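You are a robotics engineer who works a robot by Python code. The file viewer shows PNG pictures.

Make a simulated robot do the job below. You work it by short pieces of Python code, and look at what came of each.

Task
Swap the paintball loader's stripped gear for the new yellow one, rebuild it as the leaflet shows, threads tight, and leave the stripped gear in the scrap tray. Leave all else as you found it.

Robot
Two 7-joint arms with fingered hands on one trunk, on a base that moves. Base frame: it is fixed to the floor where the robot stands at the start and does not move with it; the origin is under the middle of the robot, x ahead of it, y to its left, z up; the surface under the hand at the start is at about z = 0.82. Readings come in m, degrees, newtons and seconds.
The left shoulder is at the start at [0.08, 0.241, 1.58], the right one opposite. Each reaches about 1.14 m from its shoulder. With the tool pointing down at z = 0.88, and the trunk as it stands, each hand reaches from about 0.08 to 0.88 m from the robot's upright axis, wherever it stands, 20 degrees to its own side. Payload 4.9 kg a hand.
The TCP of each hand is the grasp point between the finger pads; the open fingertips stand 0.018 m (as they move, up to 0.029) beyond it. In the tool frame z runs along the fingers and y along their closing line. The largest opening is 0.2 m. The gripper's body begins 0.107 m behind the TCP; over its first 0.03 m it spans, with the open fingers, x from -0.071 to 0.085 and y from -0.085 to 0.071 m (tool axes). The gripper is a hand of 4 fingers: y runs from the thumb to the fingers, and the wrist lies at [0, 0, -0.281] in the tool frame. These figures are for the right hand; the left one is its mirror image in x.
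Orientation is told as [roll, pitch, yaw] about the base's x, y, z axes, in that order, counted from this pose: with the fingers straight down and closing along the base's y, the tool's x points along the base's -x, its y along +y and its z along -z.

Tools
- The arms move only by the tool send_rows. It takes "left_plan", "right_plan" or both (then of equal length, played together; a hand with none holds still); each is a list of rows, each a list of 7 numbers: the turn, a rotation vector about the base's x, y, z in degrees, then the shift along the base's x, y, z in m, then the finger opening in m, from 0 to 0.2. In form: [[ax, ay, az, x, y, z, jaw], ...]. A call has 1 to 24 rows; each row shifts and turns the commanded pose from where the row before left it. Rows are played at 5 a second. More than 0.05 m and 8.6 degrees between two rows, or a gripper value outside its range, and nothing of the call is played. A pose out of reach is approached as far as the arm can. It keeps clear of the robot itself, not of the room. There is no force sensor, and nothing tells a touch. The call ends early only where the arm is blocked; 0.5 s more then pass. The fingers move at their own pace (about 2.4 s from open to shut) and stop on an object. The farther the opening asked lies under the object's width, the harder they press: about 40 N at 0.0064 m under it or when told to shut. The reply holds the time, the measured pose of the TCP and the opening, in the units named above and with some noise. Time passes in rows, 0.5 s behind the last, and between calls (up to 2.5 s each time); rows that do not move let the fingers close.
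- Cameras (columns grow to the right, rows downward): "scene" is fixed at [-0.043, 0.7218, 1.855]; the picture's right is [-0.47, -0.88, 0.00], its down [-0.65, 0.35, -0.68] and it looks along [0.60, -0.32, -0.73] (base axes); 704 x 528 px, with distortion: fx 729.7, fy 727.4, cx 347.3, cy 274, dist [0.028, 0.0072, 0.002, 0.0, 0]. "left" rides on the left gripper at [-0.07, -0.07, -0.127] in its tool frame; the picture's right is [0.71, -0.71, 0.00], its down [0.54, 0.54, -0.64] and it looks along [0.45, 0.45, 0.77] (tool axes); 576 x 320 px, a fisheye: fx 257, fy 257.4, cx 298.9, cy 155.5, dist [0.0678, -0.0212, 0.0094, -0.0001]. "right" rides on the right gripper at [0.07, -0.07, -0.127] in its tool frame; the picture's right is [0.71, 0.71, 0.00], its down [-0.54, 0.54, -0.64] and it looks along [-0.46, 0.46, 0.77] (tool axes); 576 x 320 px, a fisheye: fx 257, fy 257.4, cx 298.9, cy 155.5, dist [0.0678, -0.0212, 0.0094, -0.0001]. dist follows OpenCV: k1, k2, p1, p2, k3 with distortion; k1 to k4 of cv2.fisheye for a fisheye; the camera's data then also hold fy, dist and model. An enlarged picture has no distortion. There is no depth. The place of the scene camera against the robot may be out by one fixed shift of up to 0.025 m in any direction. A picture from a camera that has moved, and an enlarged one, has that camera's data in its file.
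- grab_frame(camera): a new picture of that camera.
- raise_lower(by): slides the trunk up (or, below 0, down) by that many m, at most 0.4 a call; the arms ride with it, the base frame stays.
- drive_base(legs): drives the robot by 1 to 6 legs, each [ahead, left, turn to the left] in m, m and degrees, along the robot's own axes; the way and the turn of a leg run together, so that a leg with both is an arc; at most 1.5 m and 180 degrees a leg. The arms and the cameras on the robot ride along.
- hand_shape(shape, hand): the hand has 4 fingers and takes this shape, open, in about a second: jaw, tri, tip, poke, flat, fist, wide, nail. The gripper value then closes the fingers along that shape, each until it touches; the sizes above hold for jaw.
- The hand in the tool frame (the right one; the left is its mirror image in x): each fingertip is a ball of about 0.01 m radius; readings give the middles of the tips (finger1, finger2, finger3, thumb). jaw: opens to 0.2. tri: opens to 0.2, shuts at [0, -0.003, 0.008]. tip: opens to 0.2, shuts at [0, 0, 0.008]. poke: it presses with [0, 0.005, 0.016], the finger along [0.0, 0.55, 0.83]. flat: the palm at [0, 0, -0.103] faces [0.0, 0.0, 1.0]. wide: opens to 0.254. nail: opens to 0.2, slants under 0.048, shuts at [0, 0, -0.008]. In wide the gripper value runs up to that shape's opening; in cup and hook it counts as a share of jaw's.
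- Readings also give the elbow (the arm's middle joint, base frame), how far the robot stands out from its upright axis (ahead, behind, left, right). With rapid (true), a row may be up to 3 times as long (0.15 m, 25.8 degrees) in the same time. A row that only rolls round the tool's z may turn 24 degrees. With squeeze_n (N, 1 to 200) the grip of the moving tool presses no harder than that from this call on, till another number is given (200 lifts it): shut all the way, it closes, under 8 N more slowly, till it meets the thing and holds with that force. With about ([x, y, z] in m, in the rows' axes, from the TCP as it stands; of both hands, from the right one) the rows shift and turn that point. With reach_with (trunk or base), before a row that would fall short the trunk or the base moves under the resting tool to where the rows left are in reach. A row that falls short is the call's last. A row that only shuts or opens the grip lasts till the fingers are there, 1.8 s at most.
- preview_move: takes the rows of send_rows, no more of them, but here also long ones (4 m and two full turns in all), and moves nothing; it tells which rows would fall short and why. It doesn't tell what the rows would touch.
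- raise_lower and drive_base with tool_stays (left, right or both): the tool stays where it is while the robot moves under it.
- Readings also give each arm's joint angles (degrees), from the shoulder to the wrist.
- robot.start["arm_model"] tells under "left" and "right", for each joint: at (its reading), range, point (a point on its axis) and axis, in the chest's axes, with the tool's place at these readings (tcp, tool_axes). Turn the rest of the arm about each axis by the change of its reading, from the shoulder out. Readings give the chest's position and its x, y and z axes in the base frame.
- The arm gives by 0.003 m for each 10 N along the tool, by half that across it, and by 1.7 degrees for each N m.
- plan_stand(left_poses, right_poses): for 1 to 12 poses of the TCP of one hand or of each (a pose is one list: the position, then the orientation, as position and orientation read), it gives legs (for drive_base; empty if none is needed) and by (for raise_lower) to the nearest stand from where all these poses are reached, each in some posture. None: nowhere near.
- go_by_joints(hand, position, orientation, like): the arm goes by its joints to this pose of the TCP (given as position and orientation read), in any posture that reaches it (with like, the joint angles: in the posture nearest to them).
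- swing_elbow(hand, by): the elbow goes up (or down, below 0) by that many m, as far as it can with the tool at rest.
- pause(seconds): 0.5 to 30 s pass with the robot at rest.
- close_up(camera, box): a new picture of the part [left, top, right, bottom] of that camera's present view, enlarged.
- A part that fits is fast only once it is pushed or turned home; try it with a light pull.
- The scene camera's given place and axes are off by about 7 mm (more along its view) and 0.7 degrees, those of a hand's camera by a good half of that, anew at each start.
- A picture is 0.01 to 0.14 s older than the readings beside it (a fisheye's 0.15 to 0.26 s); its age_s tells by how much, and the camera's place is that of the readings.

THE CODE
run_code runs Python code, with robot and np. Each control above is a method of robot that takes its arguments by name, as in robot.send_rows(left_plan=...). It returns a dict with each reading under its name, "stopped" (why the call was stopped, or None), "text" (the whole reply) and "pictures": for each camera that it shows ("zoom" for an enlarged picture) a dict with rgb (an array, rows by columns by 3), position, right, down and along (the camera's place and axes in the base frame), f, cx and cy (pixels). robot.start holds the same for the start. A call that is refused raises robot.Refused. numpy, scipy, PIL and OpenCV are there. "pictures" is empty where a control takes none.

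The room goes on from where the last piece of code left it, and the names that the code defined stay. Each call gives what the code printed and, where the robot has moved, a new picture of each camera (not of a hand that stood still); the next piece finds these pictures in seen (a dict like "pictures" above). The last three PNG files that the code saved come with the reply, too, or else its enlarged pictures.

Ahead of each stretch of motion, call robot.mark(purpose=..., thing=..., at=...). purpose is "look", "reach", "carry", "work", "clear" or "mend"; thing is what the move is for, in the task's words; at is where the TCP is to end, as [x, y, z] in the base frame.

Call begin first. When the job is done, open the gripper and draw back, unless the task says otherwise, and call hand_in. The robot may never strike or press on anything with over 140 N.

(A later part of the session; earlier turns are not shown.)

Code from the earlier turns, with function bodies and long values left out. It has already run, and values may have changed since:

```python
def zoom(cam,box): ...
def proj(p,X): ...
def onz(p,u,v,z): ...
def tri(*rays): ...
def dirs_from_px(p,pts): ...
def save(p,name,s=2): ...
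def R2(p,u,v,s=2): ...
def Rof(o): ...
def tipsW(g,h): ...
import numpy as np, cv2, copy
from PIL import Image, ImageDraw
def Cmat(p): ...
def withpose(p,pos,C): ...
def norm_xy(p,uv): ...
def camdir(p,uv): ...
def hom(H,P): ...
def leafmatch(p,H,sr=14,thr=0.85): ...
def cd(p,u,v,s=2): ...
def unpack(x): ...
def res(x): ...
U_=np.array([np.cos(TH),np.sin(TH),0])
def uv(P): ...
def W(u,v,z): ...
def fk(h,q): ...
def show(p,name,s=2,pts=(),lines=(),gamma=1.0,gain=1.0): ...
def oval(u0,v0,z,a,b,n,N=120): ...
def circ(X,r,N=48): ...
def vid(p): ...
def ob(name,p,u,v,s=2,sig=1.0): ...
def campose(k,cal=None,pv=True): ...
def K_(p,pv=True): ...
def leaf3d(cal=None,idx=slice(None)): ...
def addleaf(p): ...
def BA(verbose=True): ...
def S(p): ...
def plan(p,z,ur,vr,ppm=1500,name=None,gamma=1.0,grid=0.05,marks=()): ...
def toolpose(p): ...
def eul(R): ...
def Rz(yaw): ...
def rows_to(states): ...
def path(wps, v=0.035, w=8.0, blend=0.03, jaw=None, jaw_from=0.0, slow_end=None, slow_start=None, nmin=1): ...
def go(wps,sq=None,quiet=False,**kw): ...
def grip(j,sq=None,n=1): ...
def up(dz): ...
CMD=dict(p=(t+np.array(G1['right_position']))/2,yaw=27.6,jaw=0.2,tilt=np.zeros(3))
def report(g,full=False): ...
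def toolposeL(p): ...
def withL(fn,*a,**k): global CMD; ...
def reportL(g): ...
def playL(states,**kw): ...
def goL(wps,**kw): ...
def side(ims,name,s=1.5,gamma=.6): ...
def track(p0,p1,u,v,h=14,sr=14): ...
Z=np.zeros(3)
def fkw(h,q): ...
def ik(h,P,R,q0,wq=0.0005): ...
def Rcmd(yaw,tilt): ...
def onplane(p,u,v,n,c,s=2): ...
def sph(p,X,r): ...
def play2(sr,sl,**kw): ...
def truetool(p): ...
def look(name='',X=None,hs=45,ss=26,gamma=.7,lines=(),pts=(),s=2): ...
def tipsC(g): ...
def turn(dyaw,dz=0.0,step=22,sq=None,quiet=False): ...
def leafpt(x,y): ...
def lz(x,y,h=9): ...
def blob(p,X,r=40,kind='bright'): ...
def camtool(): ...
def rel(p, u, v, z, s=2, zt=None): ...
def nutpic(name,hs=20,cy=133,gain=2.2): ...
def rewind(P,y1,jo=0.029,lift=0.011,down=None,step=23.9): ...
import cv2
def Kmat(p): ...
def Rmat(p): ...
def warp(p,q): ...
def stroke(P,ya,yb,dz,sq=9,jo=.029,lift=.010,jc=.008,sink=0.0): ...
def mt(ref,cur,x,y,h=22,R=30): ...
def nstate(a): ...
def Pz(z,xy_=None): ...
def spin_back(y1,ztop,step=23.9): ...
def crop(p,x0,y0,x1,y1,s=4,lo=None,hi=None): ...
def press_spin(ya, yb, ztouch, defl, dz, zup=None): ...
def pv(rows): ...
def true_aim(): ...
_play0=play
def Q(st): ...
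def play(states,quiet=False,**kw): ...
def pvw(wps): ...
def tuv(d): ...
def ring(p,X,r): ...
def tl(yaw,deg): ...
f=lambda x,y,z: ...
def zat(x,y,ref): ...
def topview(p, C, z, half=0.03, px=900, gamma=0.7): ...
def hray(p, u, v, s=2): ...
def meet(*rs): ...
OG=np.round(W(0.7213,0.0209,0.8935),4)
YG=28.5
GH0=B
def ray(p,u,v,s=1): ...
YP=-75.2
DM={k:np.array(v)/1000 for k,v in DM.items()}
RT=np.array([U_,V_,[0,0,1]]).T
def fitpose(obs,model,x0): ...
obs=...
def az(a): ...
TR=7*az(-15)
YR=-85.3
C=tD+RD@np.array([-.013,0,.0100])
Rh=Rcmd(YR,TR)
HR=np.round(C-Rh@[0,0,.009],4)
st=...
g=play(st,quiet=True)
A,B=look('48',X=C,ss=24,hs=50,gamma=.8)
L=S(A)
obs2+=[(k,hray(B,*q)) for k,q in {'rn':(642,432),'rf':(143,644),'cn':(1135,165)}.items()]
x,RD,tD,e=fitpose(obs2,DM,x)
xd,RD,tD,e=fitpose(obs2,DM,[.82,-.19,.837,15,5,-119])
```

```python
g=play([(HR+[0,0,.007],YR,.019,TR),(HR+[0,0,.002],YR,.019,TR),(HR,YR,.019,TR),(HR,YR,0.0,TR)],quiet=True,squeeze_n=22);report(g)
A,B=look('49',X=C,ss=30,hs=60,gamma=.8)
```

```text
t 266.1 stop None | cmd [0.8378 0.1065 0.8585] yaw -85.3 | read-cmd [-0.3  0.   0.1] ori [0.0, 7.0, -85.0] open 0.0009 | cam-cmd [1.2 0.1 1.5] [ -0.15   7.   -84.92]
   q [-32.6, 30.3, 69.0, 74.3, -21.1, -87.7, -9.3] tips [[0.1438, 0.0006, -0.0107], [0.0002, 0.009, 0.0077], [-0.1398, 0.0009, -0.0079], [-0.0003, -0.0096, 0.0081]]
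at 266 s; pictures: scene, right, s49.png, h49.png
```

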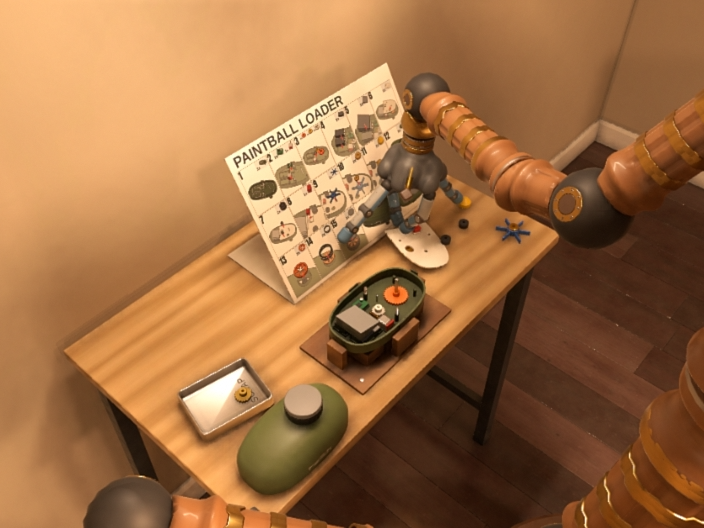

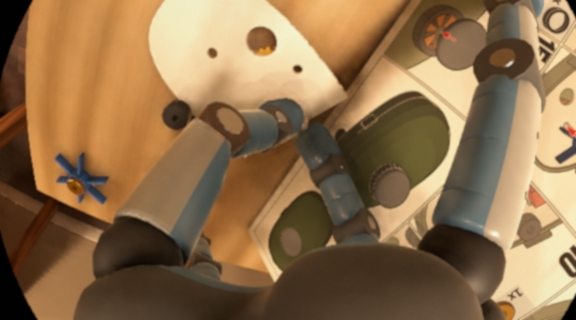

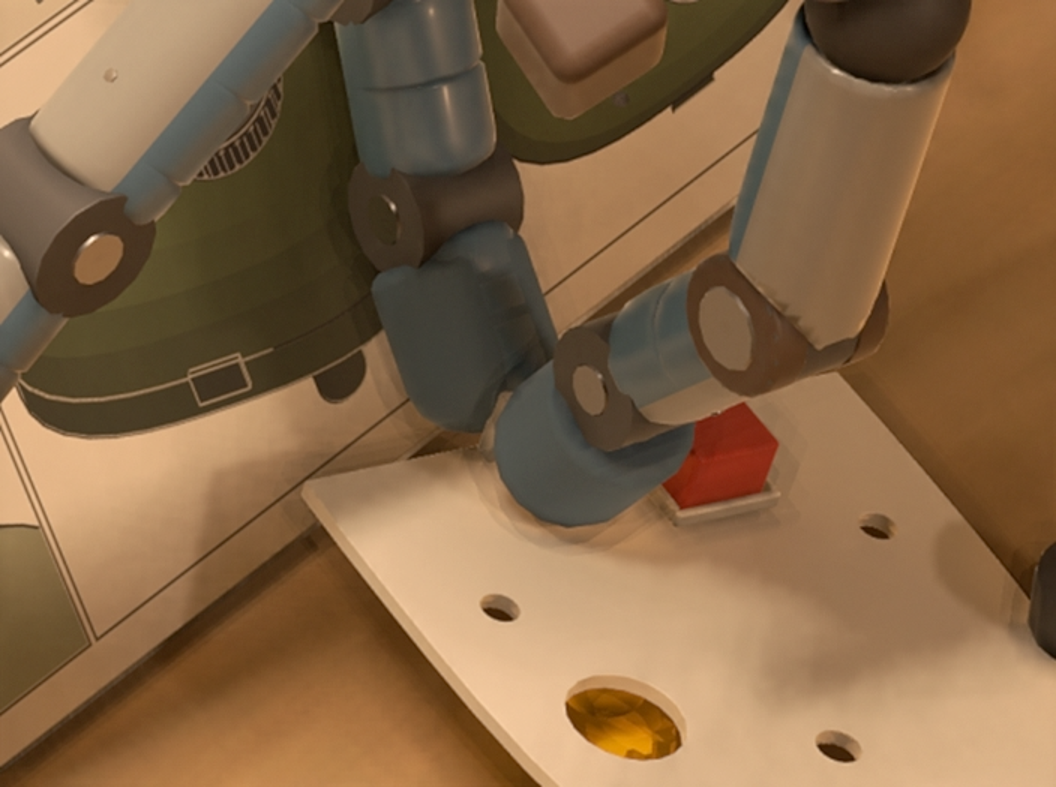

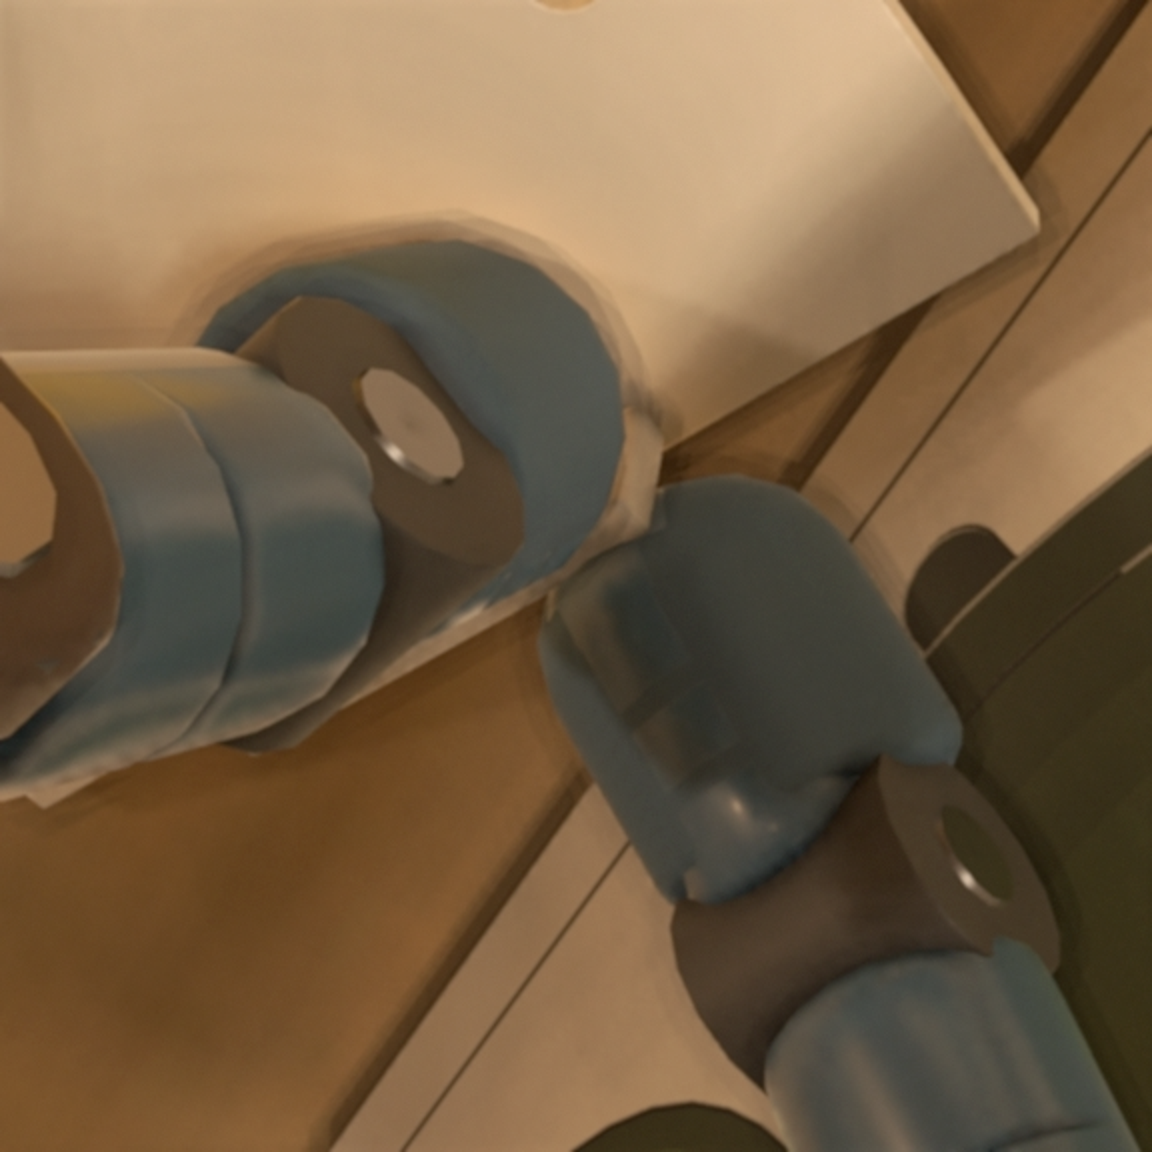

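```python
g=play([(HR+[0,0,.005],YR,0.0,TR),(HR+[0,0,.014],YR,0.0,TR),(HR+[0,0,.026]-U_*.003,YR,0.0,TR)],quiet=True);report(g)
M3=zoom('scene',[370,185,490,275]);show(S(M3),'m3.png',s=1.5,gamma=.8)
M4=zoom('right',[195,0,385,190]);show(K_(M4),'m4.png',s=1.5,gamma=.8)
```

```text
t 267.2 stop None | cmd [0.835  0.1055 0.8845] yaw -85.3 | read-cmd [ 0.1 -1.   0.2] ori [0.1, 7.0, -85.0] open 0.0013 | cam-cmd [ 2.  -2.3  1.5] [  0.05   6.98 -84.94]
   q [-34.1, 30.0, 68.9, 78.7, -20.7, -91.4, -9.3] tips [[0.1191, 0.0004, 0.0048], [-0.0001, 0.0081, 0.0066], [-0.1237, 0.0004, 0.0028], [0.0001, -0.0094, 0.0066]]
at 267 s; pictures: scene, right, m3.png, m4.png
```

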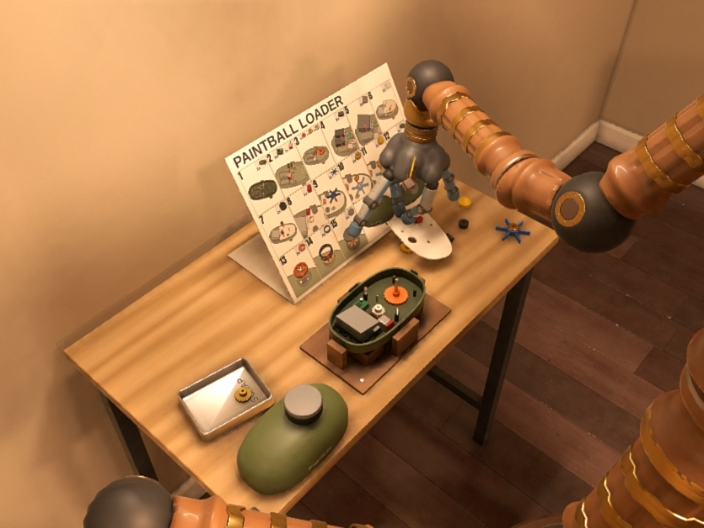

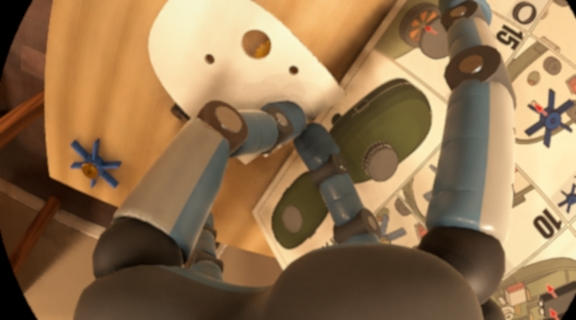

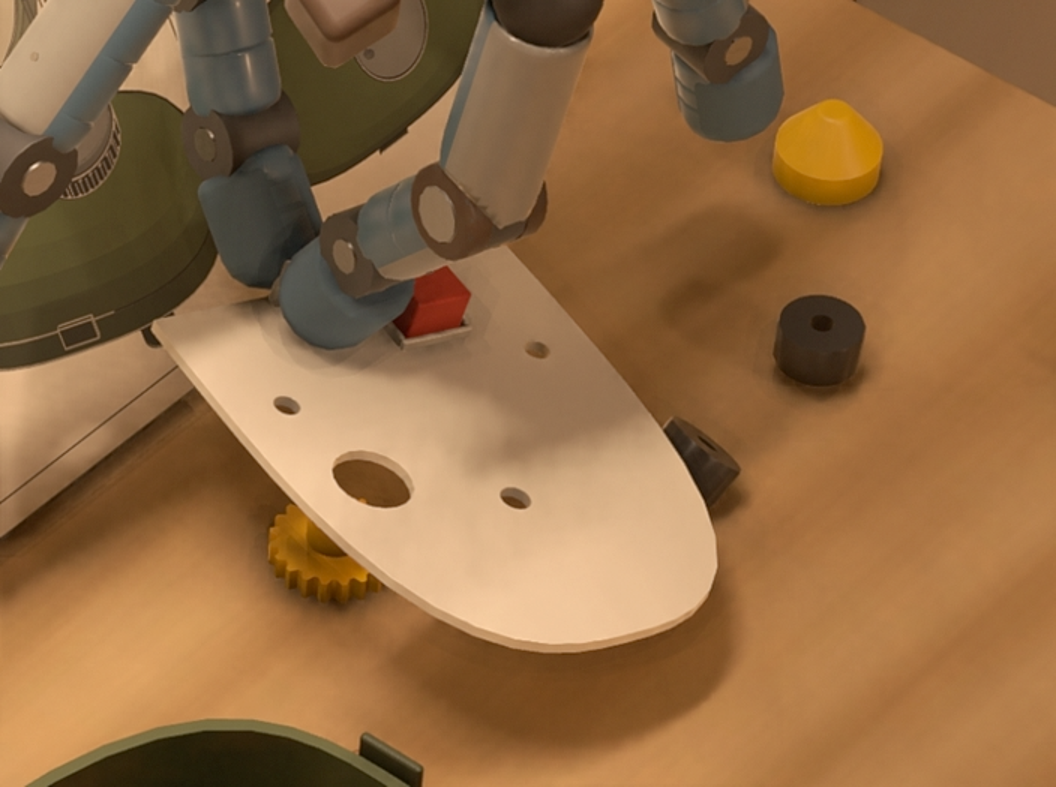

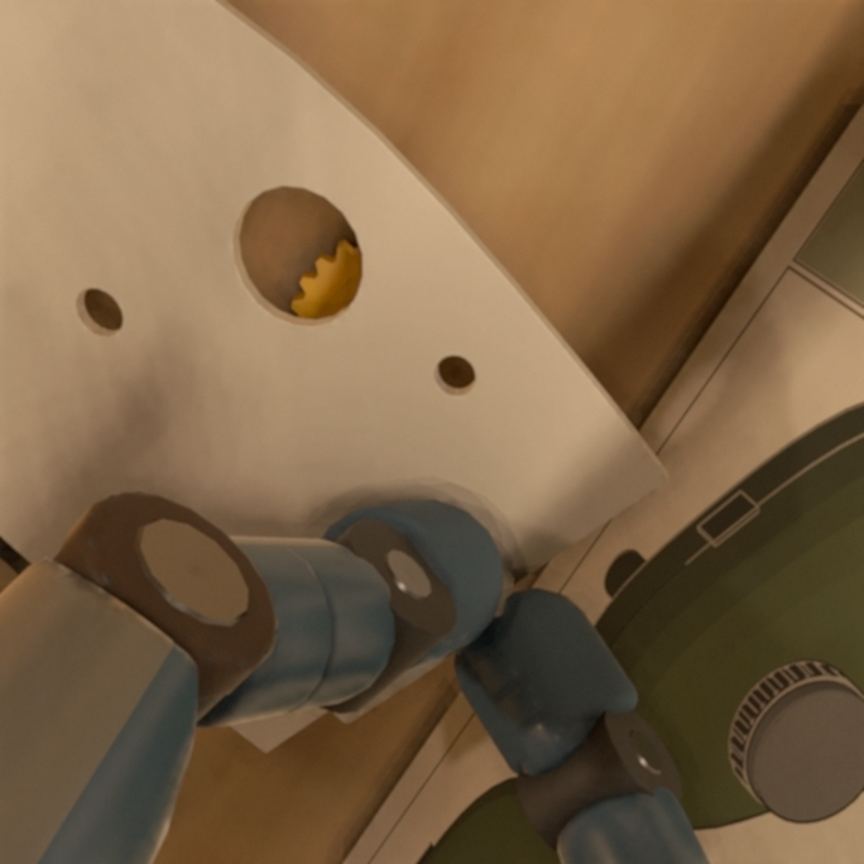

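```python
M5=zoom('scene',[420,212,480,257]);show(S(M5),'m5.png',s=1.5,gamma=.6)
L=S(M3)
o3=[(k,ray(L,*q,1.5)) for k,q in {'hn':(287,405),'big':(372,479),'hs':(515,497),'hf':(538,349),'cn':(155,321),'bff':(470,291)}.items()]
o3+=[(k,hray(M4,*q,s=1.5)) for k,q in {'hn':(455,375),'big':(298,255),'hs':(100,311),'cn':(667,478),'cf':(267,751)}.items()]
xd,RD,tD,e=fitpose(o3,DM,[.82,-.19,.86,15,5,-110]);print(xd,e.round(1));print(RT.T@RD)
for k,q in (('far end',[0,-.128,0]),('right1',[.045,-.085,-.002]),('right2',[.0505,-.03,-.002]),('right3',[.0505,0,-.002])):print(k,uv(tD+RD@np.array(q)))
```

```text
[   0.8185   -0.1911    0.8627   14.9514    5.8536 -107.2901] [0.2 0.5 0.4 0.6 0.3 0.6 0.6 0.2 0.6 1.  0.6]
[[-0.292   0.9478 -0.1283]
 [-0.9282 -0.3132 -0.201 ]
 [-0.2307  0.0604  0.9711]]
far end [ 0.6972 -0.151   0.855 ]
right1 [ 0.7251 -0.2058  0.8453]
right2 [ 0.7756 -0.2281  0.8473]
right3 [ 0.804  -0.2375  0.8491]
at 267 s; pictures: m5.png
```

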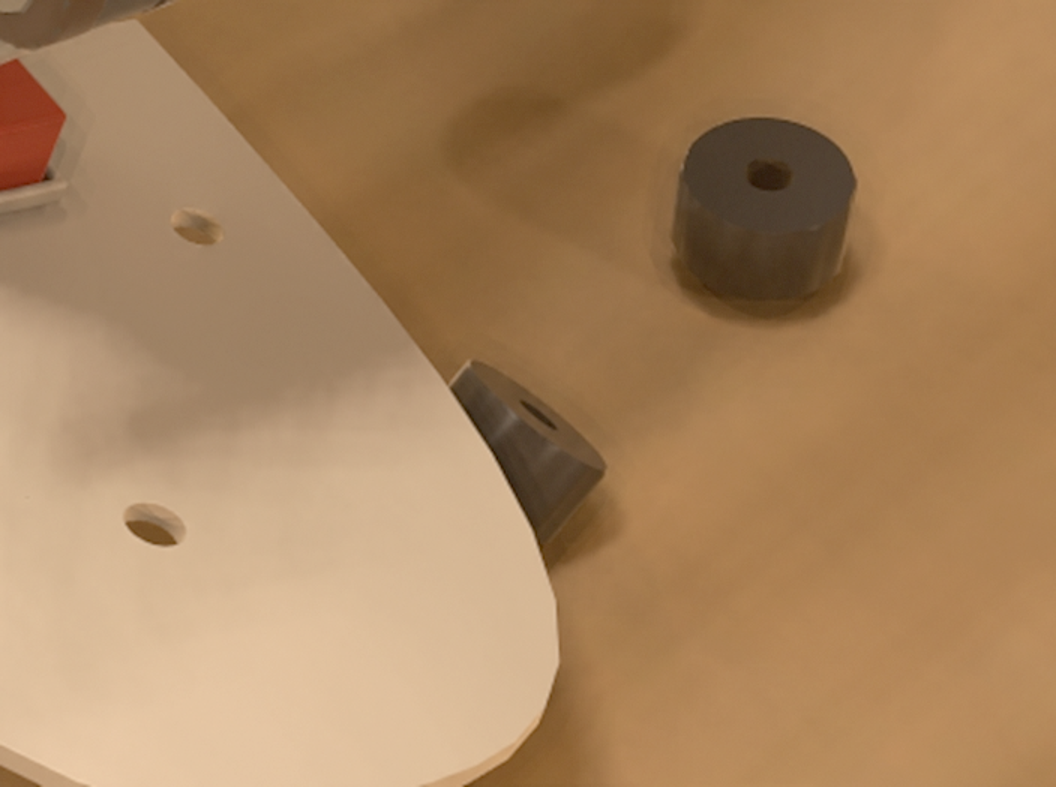

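```python
print('tcp in deck frame',(RD.T@(CMD['p']-tD)*1000).round(1),'gear',uv(onz(S(M3),326/1.5,548/1.5,.823)))
hz=(RD.T@(CMD['p']+Rcmd(YR,TR)@[0,0,.0084]-tD))[2]+.0084
DECK_H=np.round(W(0.665,-0.215,0.819+hz),4);YD=-115.3;print(hz,DECK_H)
robot.mark(purpose='mend',thing='deck',at=[float(x) for x in DECK_H])
wp=[(W(0.80,-0.187,0.897),-88,7*az(-17)),(W(0.73,-0.205,0.897),-103,5*az(-32)),(DECK_H+[0,0,.045],YD,3*az(-45)),(DECK_H+[0,0,.016],YD,Z)]
st=path(wp,v=.02,w=5,slow_end=.007,slow_start=.008)
print(len(st),robot.preview_move(right_plan=rows_to(st[:24]))['text'][:60])
g=play(st,quiet=True);report(g)
M6=zoom('scene',[390,205,530,310]);show(S(M6),'m6.png',s=1.5,gamma=.8)
```

```text
tcp in deck frame [-14.2   1.5  19. ] gear [ 0.792 -0.157  0.823]
0.01902419558379108 [0.6986 0.0218 0.838 ]
11 every row is in reach
right fingertips at the last pose, as 
t 269.8 stop None | cmd [0.6986 0.0218 0.854 ] yaw -115.3 | read-cmd [ 0.5 -1.3  0.8] ori [-0.1, 0.0, -114.7] open 0.0013 | cam-cmd [ 1.  -1.1  0.6] [  -0.15    0.02 -114.79]
   q [-75.8, 19.2, 105.3, 98.4, -18.4, -93.0, 21.2] tips [[0.1163, -0.0002, 0.006], [-0.0001, 0.0081, 0.0066], [-0.1148, 0.0006, 0.0054], [0.0001, -0.0094, 0.0066]]
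at 270 s; pictures: scene, right, m6.png
```

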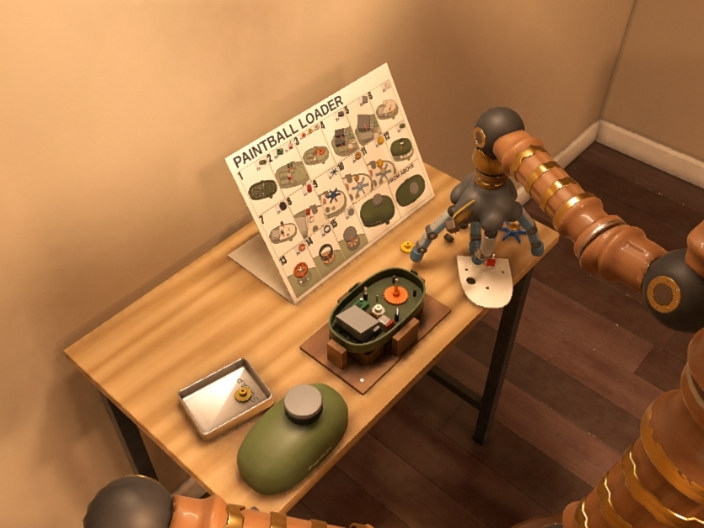

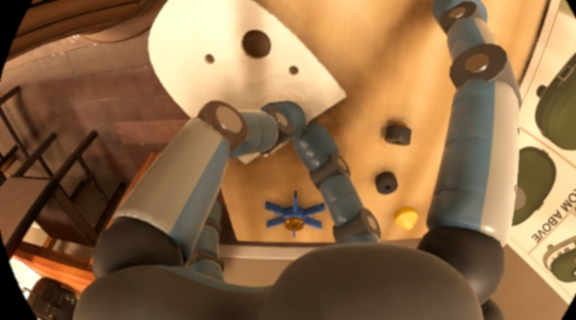

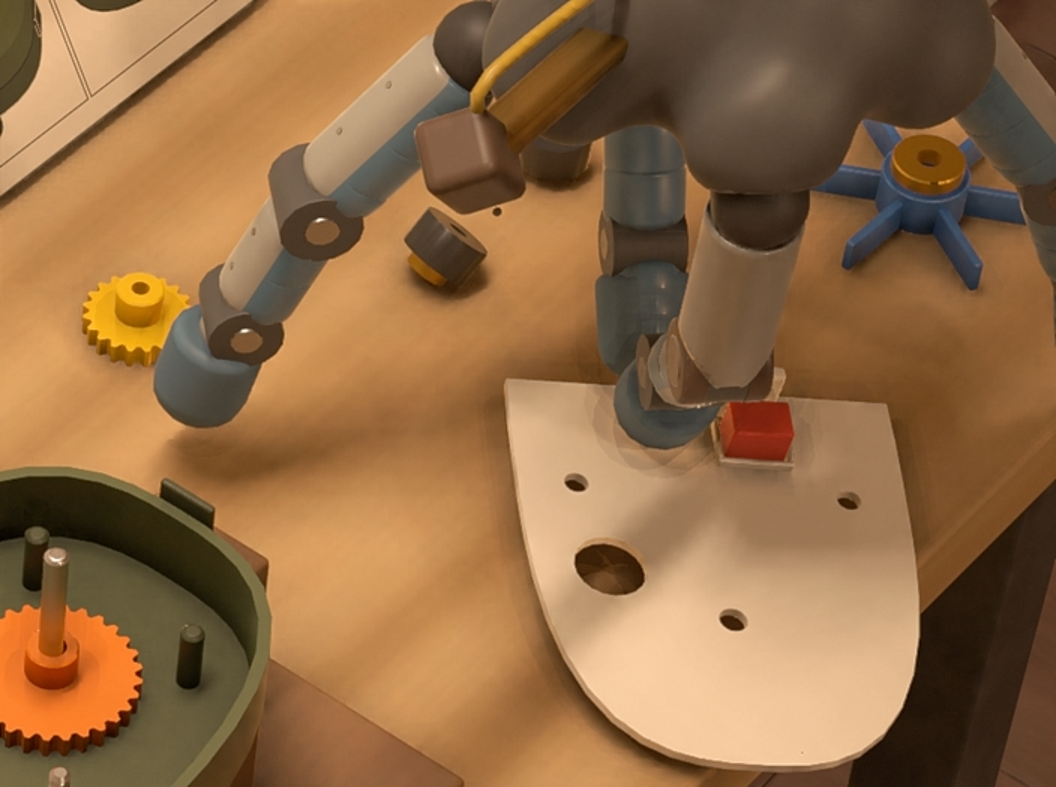

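```python
DECK_H=np.round(W(0.673,-0.215,0.8383),4)
g=play([(DECK_H+[0,0,.010]-U_*.001,YD,0.0,Z),(DECK_H+[0,0,.005],YD,0.0,Z),(DECK_H+[0,0,.002],YD,0.0,Z),(DECK_H,YD,0.0,Z),(DECK_H,YD,0.019,Z)],quiet=True);report(g)
robot.mark(purpose='clear',thing='deck',at=[float(x) for x in DECK_H+[0,0,.02]])
g=play([(DECK_H+[0,0,.005],YD,0.019,Z),(DECK_H+[0,0,.02],YD,0.019,Z)],quiet=True);report(g)
M7=zoom('scene',[390,205,530,310]);show(S(M7),'m7.png',s=1.5,gamma=.8)
G3=zoom('scene',[380,225,436,267]);L=S(G3);NG=onz(L,706/2,461/2,.8318)
t=topview(L,W(0.792,-0.159,0),.8235,half=.025,px=900);cv2.drawMarker(t,(450,450),(255,0,255));Image.fromarray(t).save('tv.png')
```

```text
t 272.1 stop None | cmd [0.7061 0.0244 0.8383] yaw -115.3 | read-cmd [-0.1  1.4  3.7] ori [-0.2, 0.1, -114.7] open 0.0232 | cam-cmd [1.2 0.1 4.3] [  -0.17    0.02 -114.81]
   q [-72.7, 18.6, 102.1, 95.4, -17.9, -91.3, 22.0] tips [[0.1433, -0.0004, -0.0103], [0.0002, 0.0197, 0.0076], [-0.1454, 0.0005, -0.012], [-0.0004, -0.0202, 0.0071]]
t 273.0 stop None | cmd [0.7061 0.0244 0.8583] yaw -115.3 | read-cmd [0.  0.2 1. ] ori [-0.1, 0.1, -114.7] open 0.0188 | cam-cmd [0.1 0.5 1.6] [  -0.13    0.11 -114.75]
   q [-73.5, 19.1, 102.5, 98.1, -18.4, -93.5, 21.5] tips [[0.1433, -0.0004, -0.0103], [0.0002, 0.0197, 0.0076], [-0.1441, -0.0001, -0.0112], [-0.0008, -0.0194, 0.009]]
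at 273 s; pictures: scene, right, m7.png, tv.png
```

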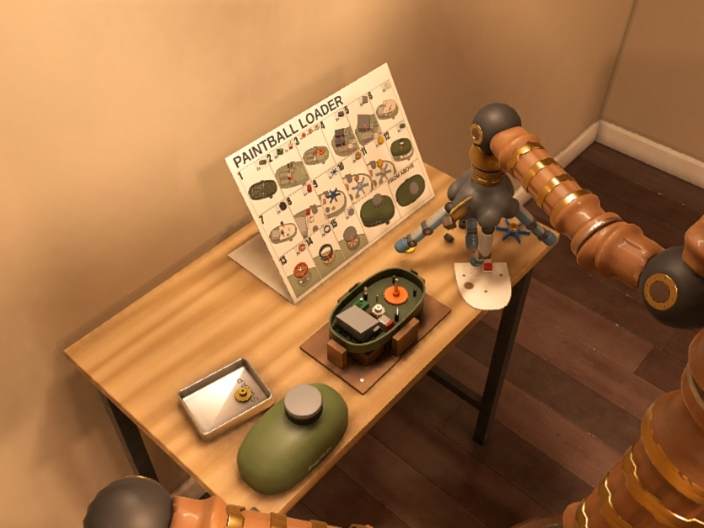

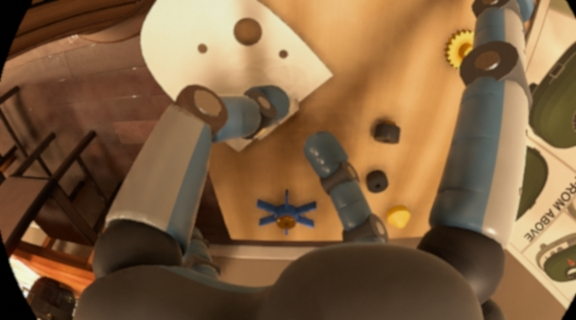

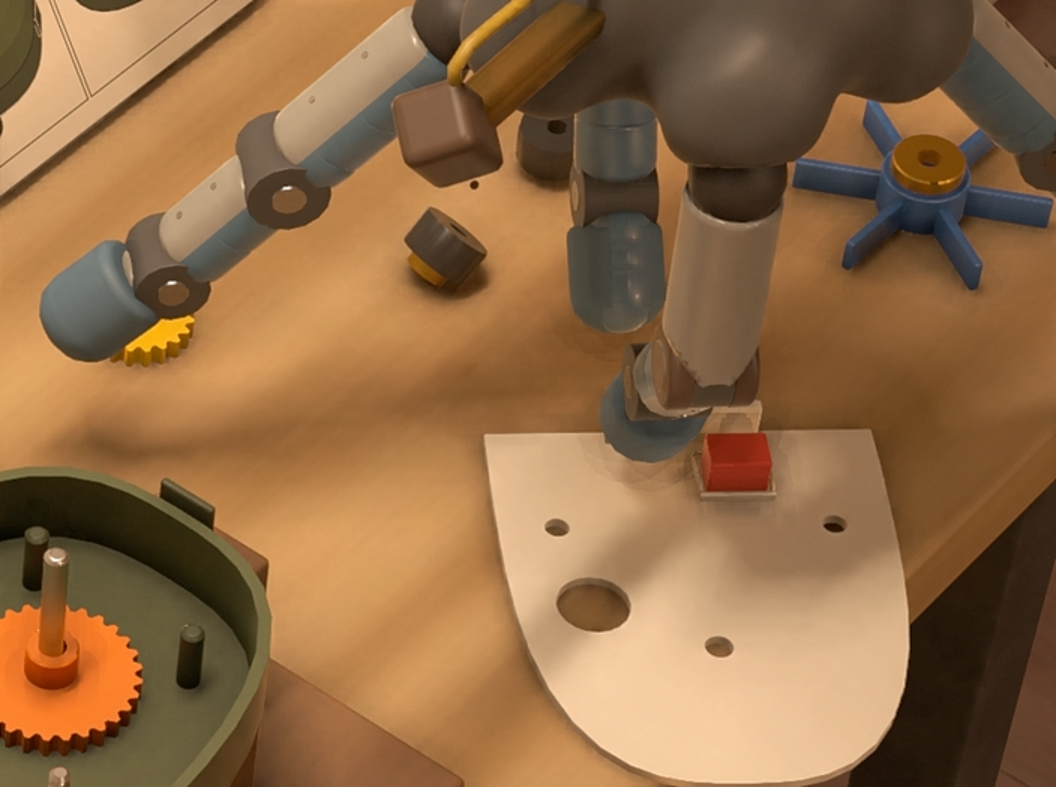

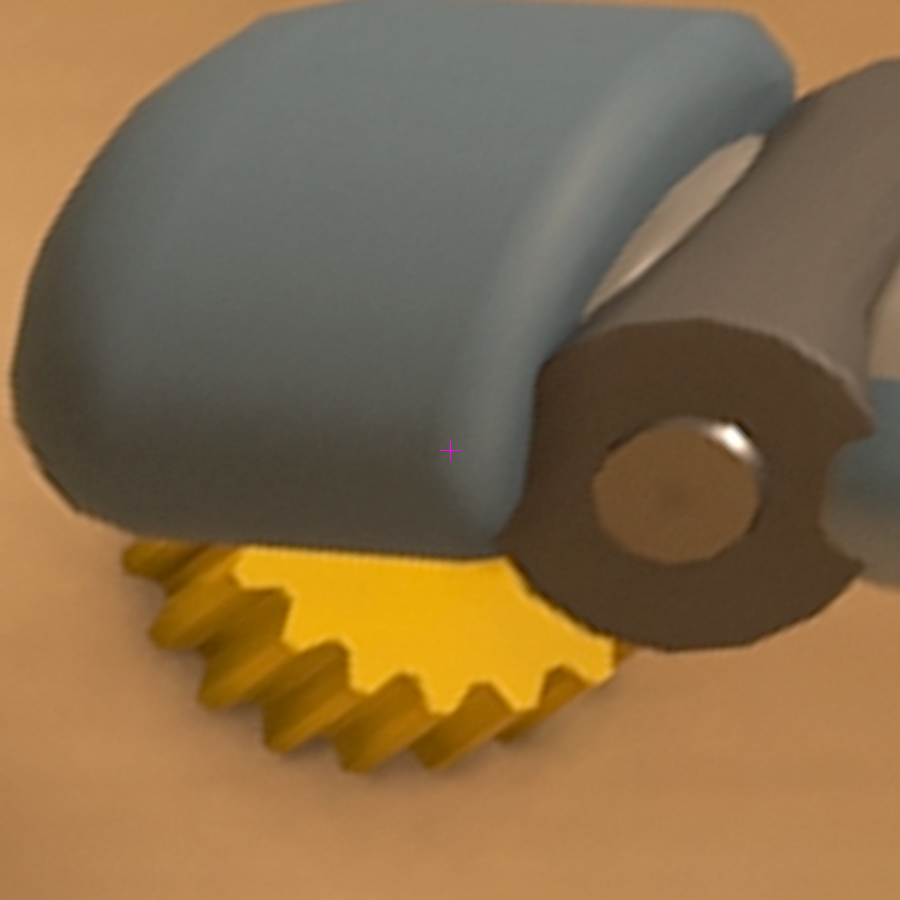

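```python
NGP=np.round(W(0.7922,-0.1603,0.843),4);robot.mark(purpose='reach',thing='new yellow gear',at=[float(x) for x in NGP])
wp=[(CMD['p']+[0,0,.02],-112),(NGP+[0,0,.04],YP),(NGP+[0,0,.018],YP)]
st=path(wp,v=.025,w=7,slow_end=.008,blend=.02)
g=play(st,quiet=True,squeeze_n=3);report(g)
A,B=look('50',X=W(0.7922,-0.1603,0.835),ss=24,hs=50,gamma=.8)
```

```text
t 275.3 stop None | cmd [0.7999 0.1161 0.861 ] yaw -75.2 | read-cmd [0.1 1.3 0.9] ori [0.0, 0.1, -74.9] open 0.0188 | cam-cmd [1.5 0.5 1.1] [ -0.09  -0.03 -74.87]
   q [-40.8, 25.4, 66.6, 79.3, -23.0, -89.9, -11.0] tips [[0.144, 0.0011, -0.0116], [0.0002, 0.0197, 0.0076], [-0.1441, -0.0001, -0.0112], [-0.0005, -0.0198, 0.0085]]
at 275 s; pictures: scene, right, s50.png, h50.png
```

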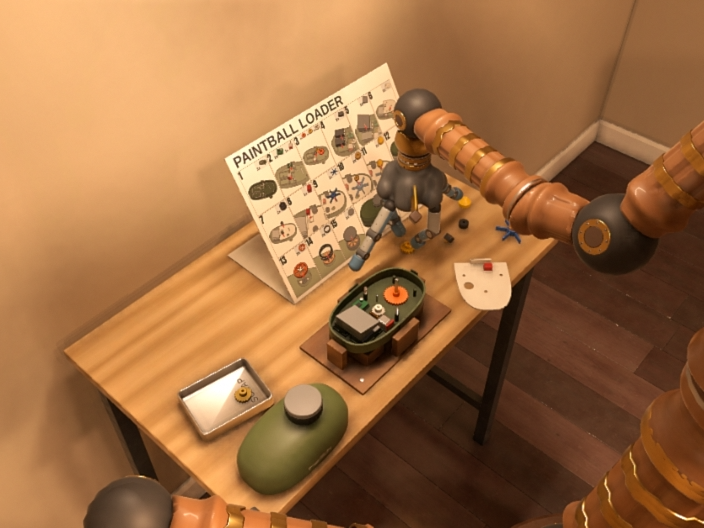

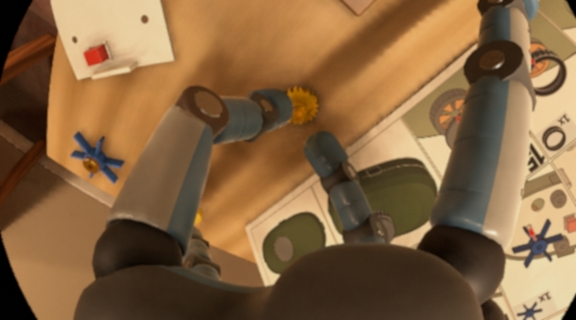

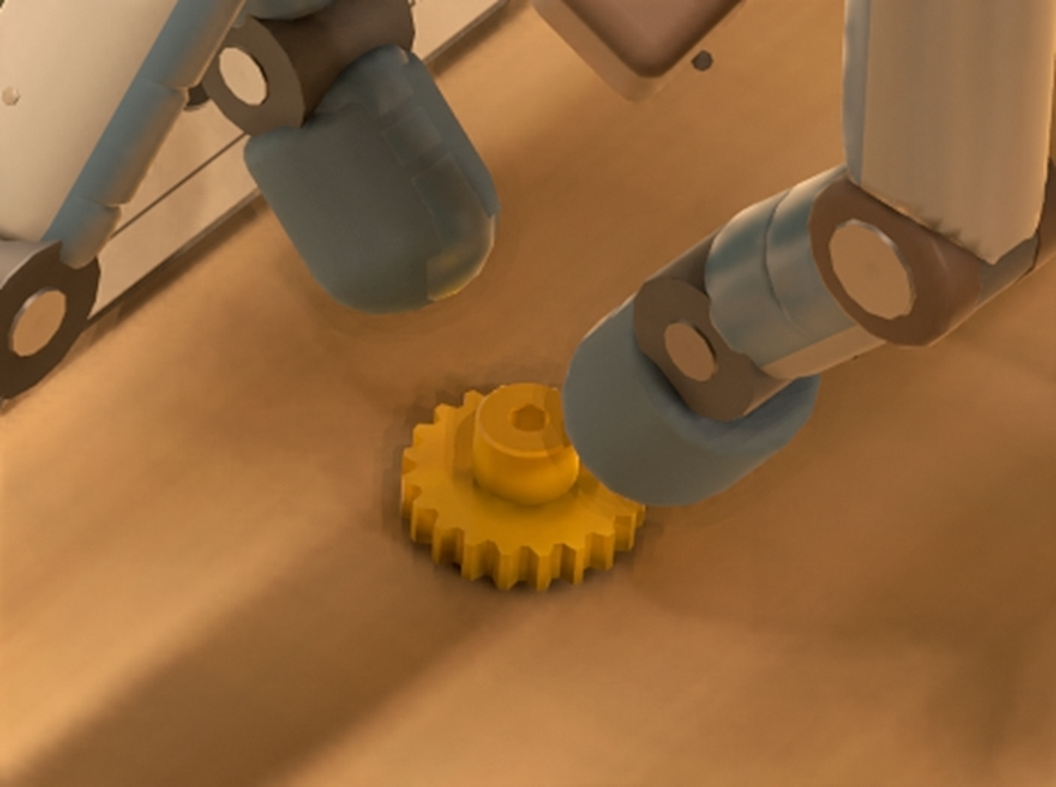

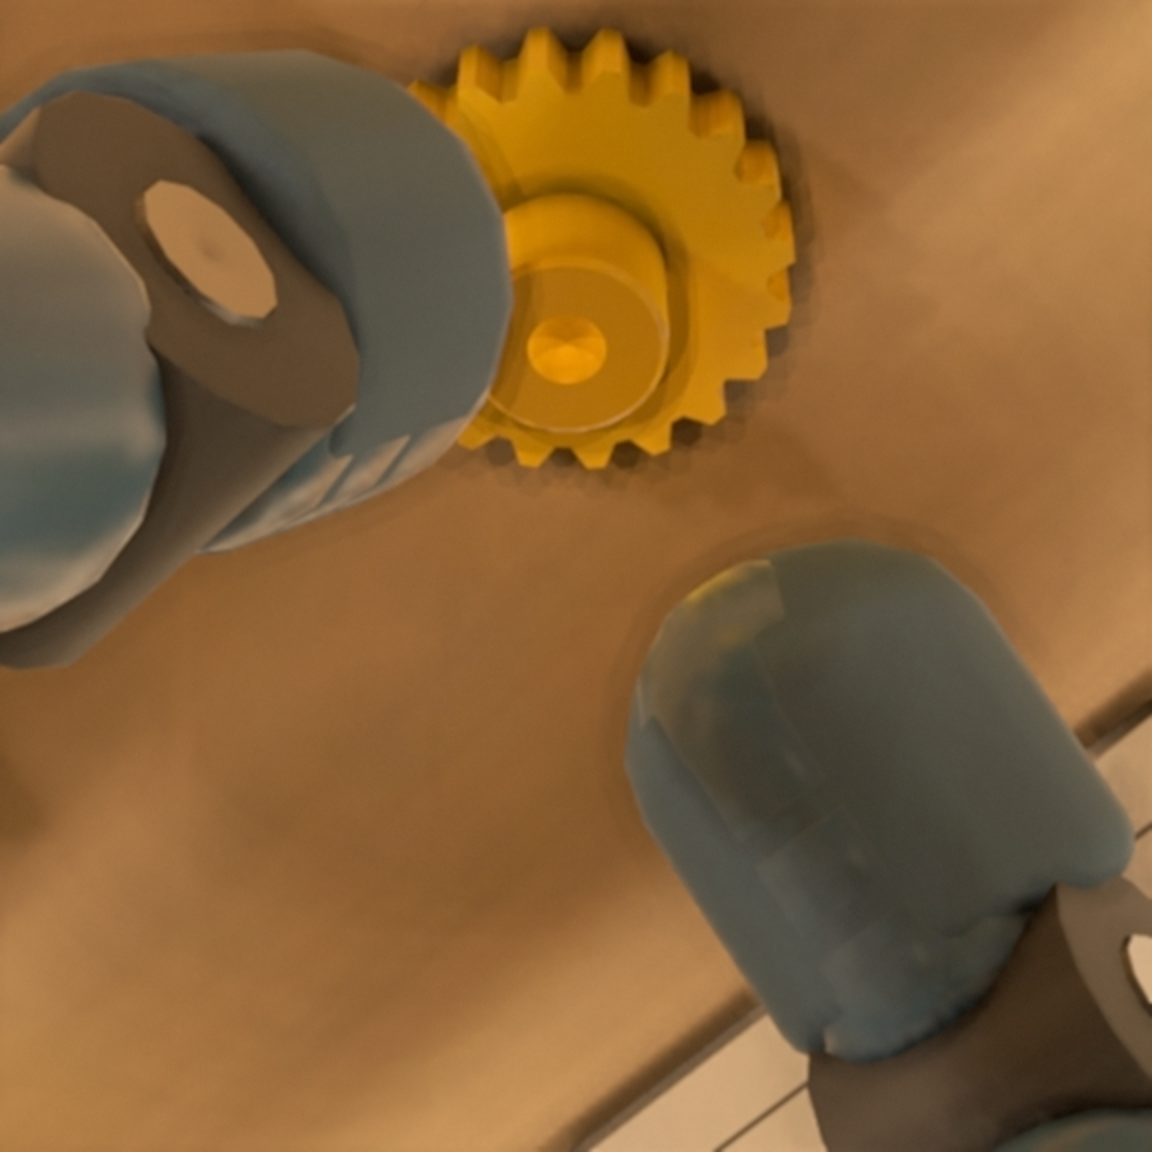

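```python
import inspect
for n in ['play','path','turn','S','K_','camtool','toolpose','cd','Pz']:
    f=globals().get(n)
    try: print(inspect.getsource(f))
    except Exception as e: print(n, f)
sc=robot.grab_frame(camera='scene')['pictures']['scene']
Image.fromarray(sc['rgb']).resize((1408,1056),Image.BICUBIC).save('scene.png')
A,B=look('',X=W(0.792,-0.160,0.83))
print(NGP,YP,YG,OG)
```

```text
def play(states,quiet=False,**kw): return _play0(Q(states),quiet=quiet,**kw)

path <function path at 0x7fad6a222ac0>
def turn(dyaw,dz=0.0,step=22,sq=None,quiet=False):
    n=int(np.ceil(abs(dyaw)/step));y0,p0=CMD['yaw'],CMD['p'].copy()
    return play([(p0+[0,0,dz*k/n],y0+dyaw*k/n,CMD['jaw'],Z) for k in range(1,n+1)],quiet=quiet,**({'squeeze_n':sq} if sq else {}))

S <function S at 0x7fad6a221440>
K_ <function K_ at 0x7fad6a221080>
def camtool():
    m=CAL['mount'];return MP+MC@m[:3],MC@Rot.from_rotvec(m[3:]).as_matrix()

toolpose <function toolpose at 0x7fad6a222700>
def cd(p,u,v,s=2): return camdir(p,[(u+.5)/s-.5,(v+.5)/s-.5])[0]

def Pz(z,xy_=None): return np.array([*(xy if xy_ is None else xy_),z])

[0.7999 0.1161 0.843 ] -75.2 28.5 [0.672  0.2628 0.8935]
at 275 s; pictures: scene.png, s.png, h.png
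```

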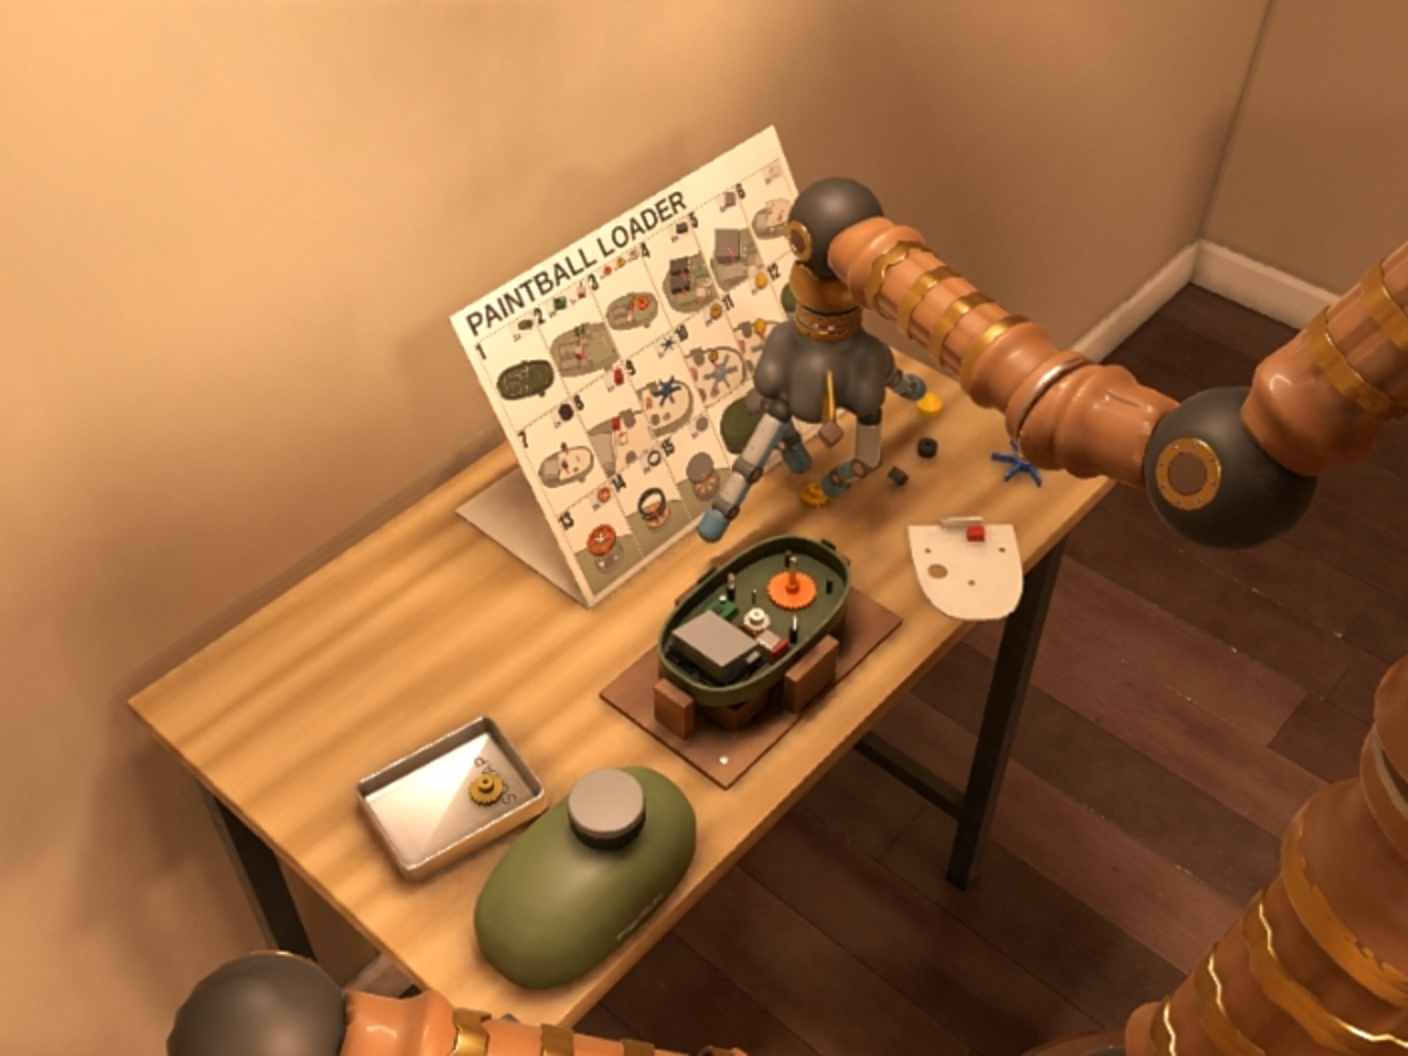

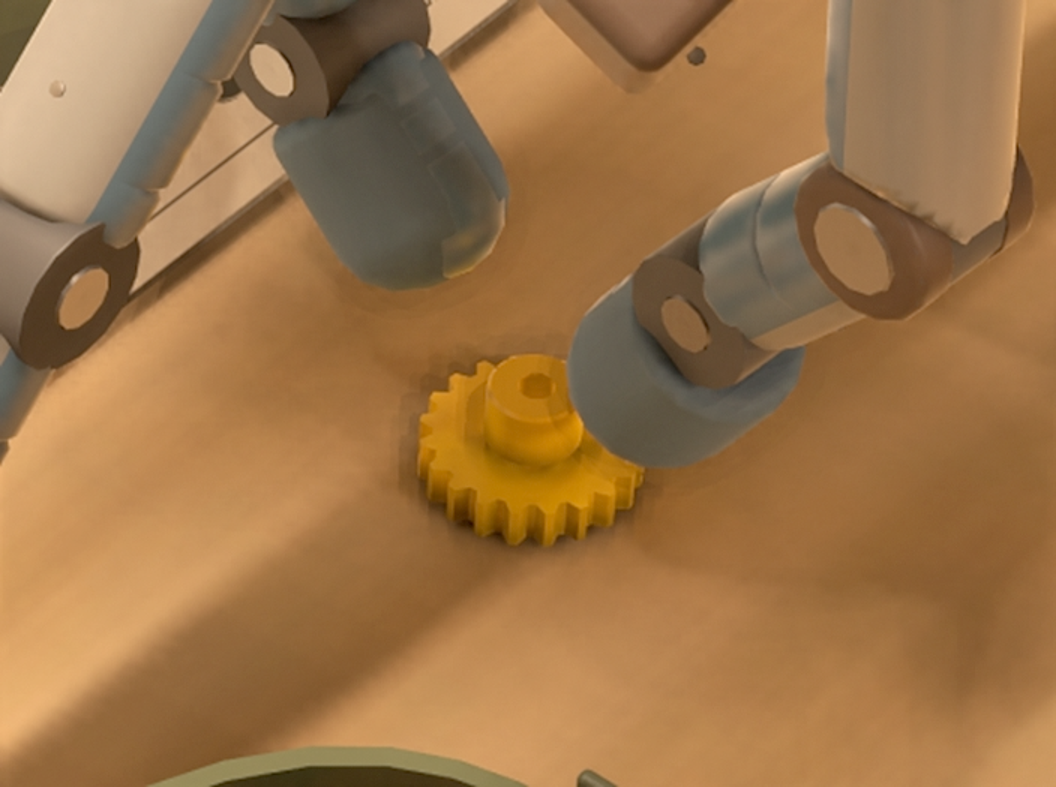

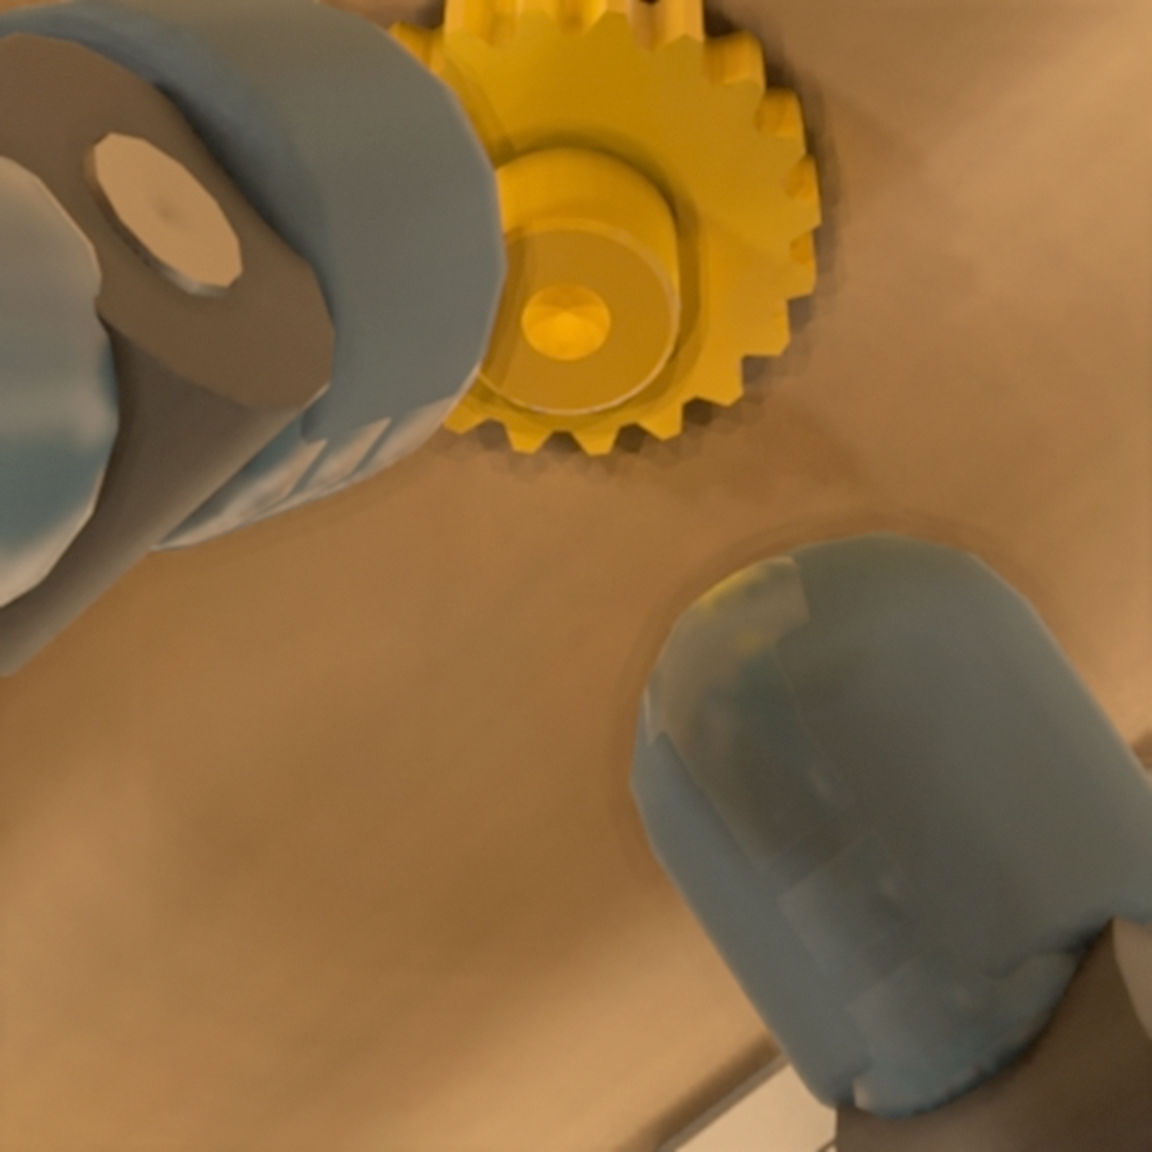

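```python
X,e=meet(ray(S(A),537,386,1.5),hray(B,566,321,2));print(X,uv(X),e)
for z in (0.8315,0.8325,0.8335):
    d=rel(B,566,321,z);print(z,d*1000,tuv(d),CMD['p'][:2]+d[:2])
print(onz(S(A),(537+.5)/1.5-.5,(386+.5)/1.5-.5,0.8328))
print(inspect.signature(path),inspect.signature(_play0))
show(K_(GH0),'gh0.png',s=2,gamma=.7)
g0=robot.grab_frame(camera='right');print(g0.keys())
```

```text
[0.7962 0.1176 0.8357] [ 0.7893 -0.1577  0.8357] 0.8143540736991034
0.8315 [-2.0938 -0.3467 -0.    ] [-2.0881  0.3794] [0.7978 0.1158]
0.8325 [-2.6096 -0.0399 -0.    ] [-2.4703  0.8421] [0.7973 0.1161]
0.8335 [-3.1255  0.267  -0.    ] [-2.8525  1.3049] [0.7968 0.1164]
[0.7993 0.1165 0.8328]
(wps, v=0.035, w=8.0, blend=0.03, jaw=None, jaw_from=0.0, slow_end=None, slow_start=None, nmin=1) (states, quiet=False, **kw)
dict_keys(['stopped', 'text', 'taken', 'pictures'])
at 275 s; pictures: gh0.png
```

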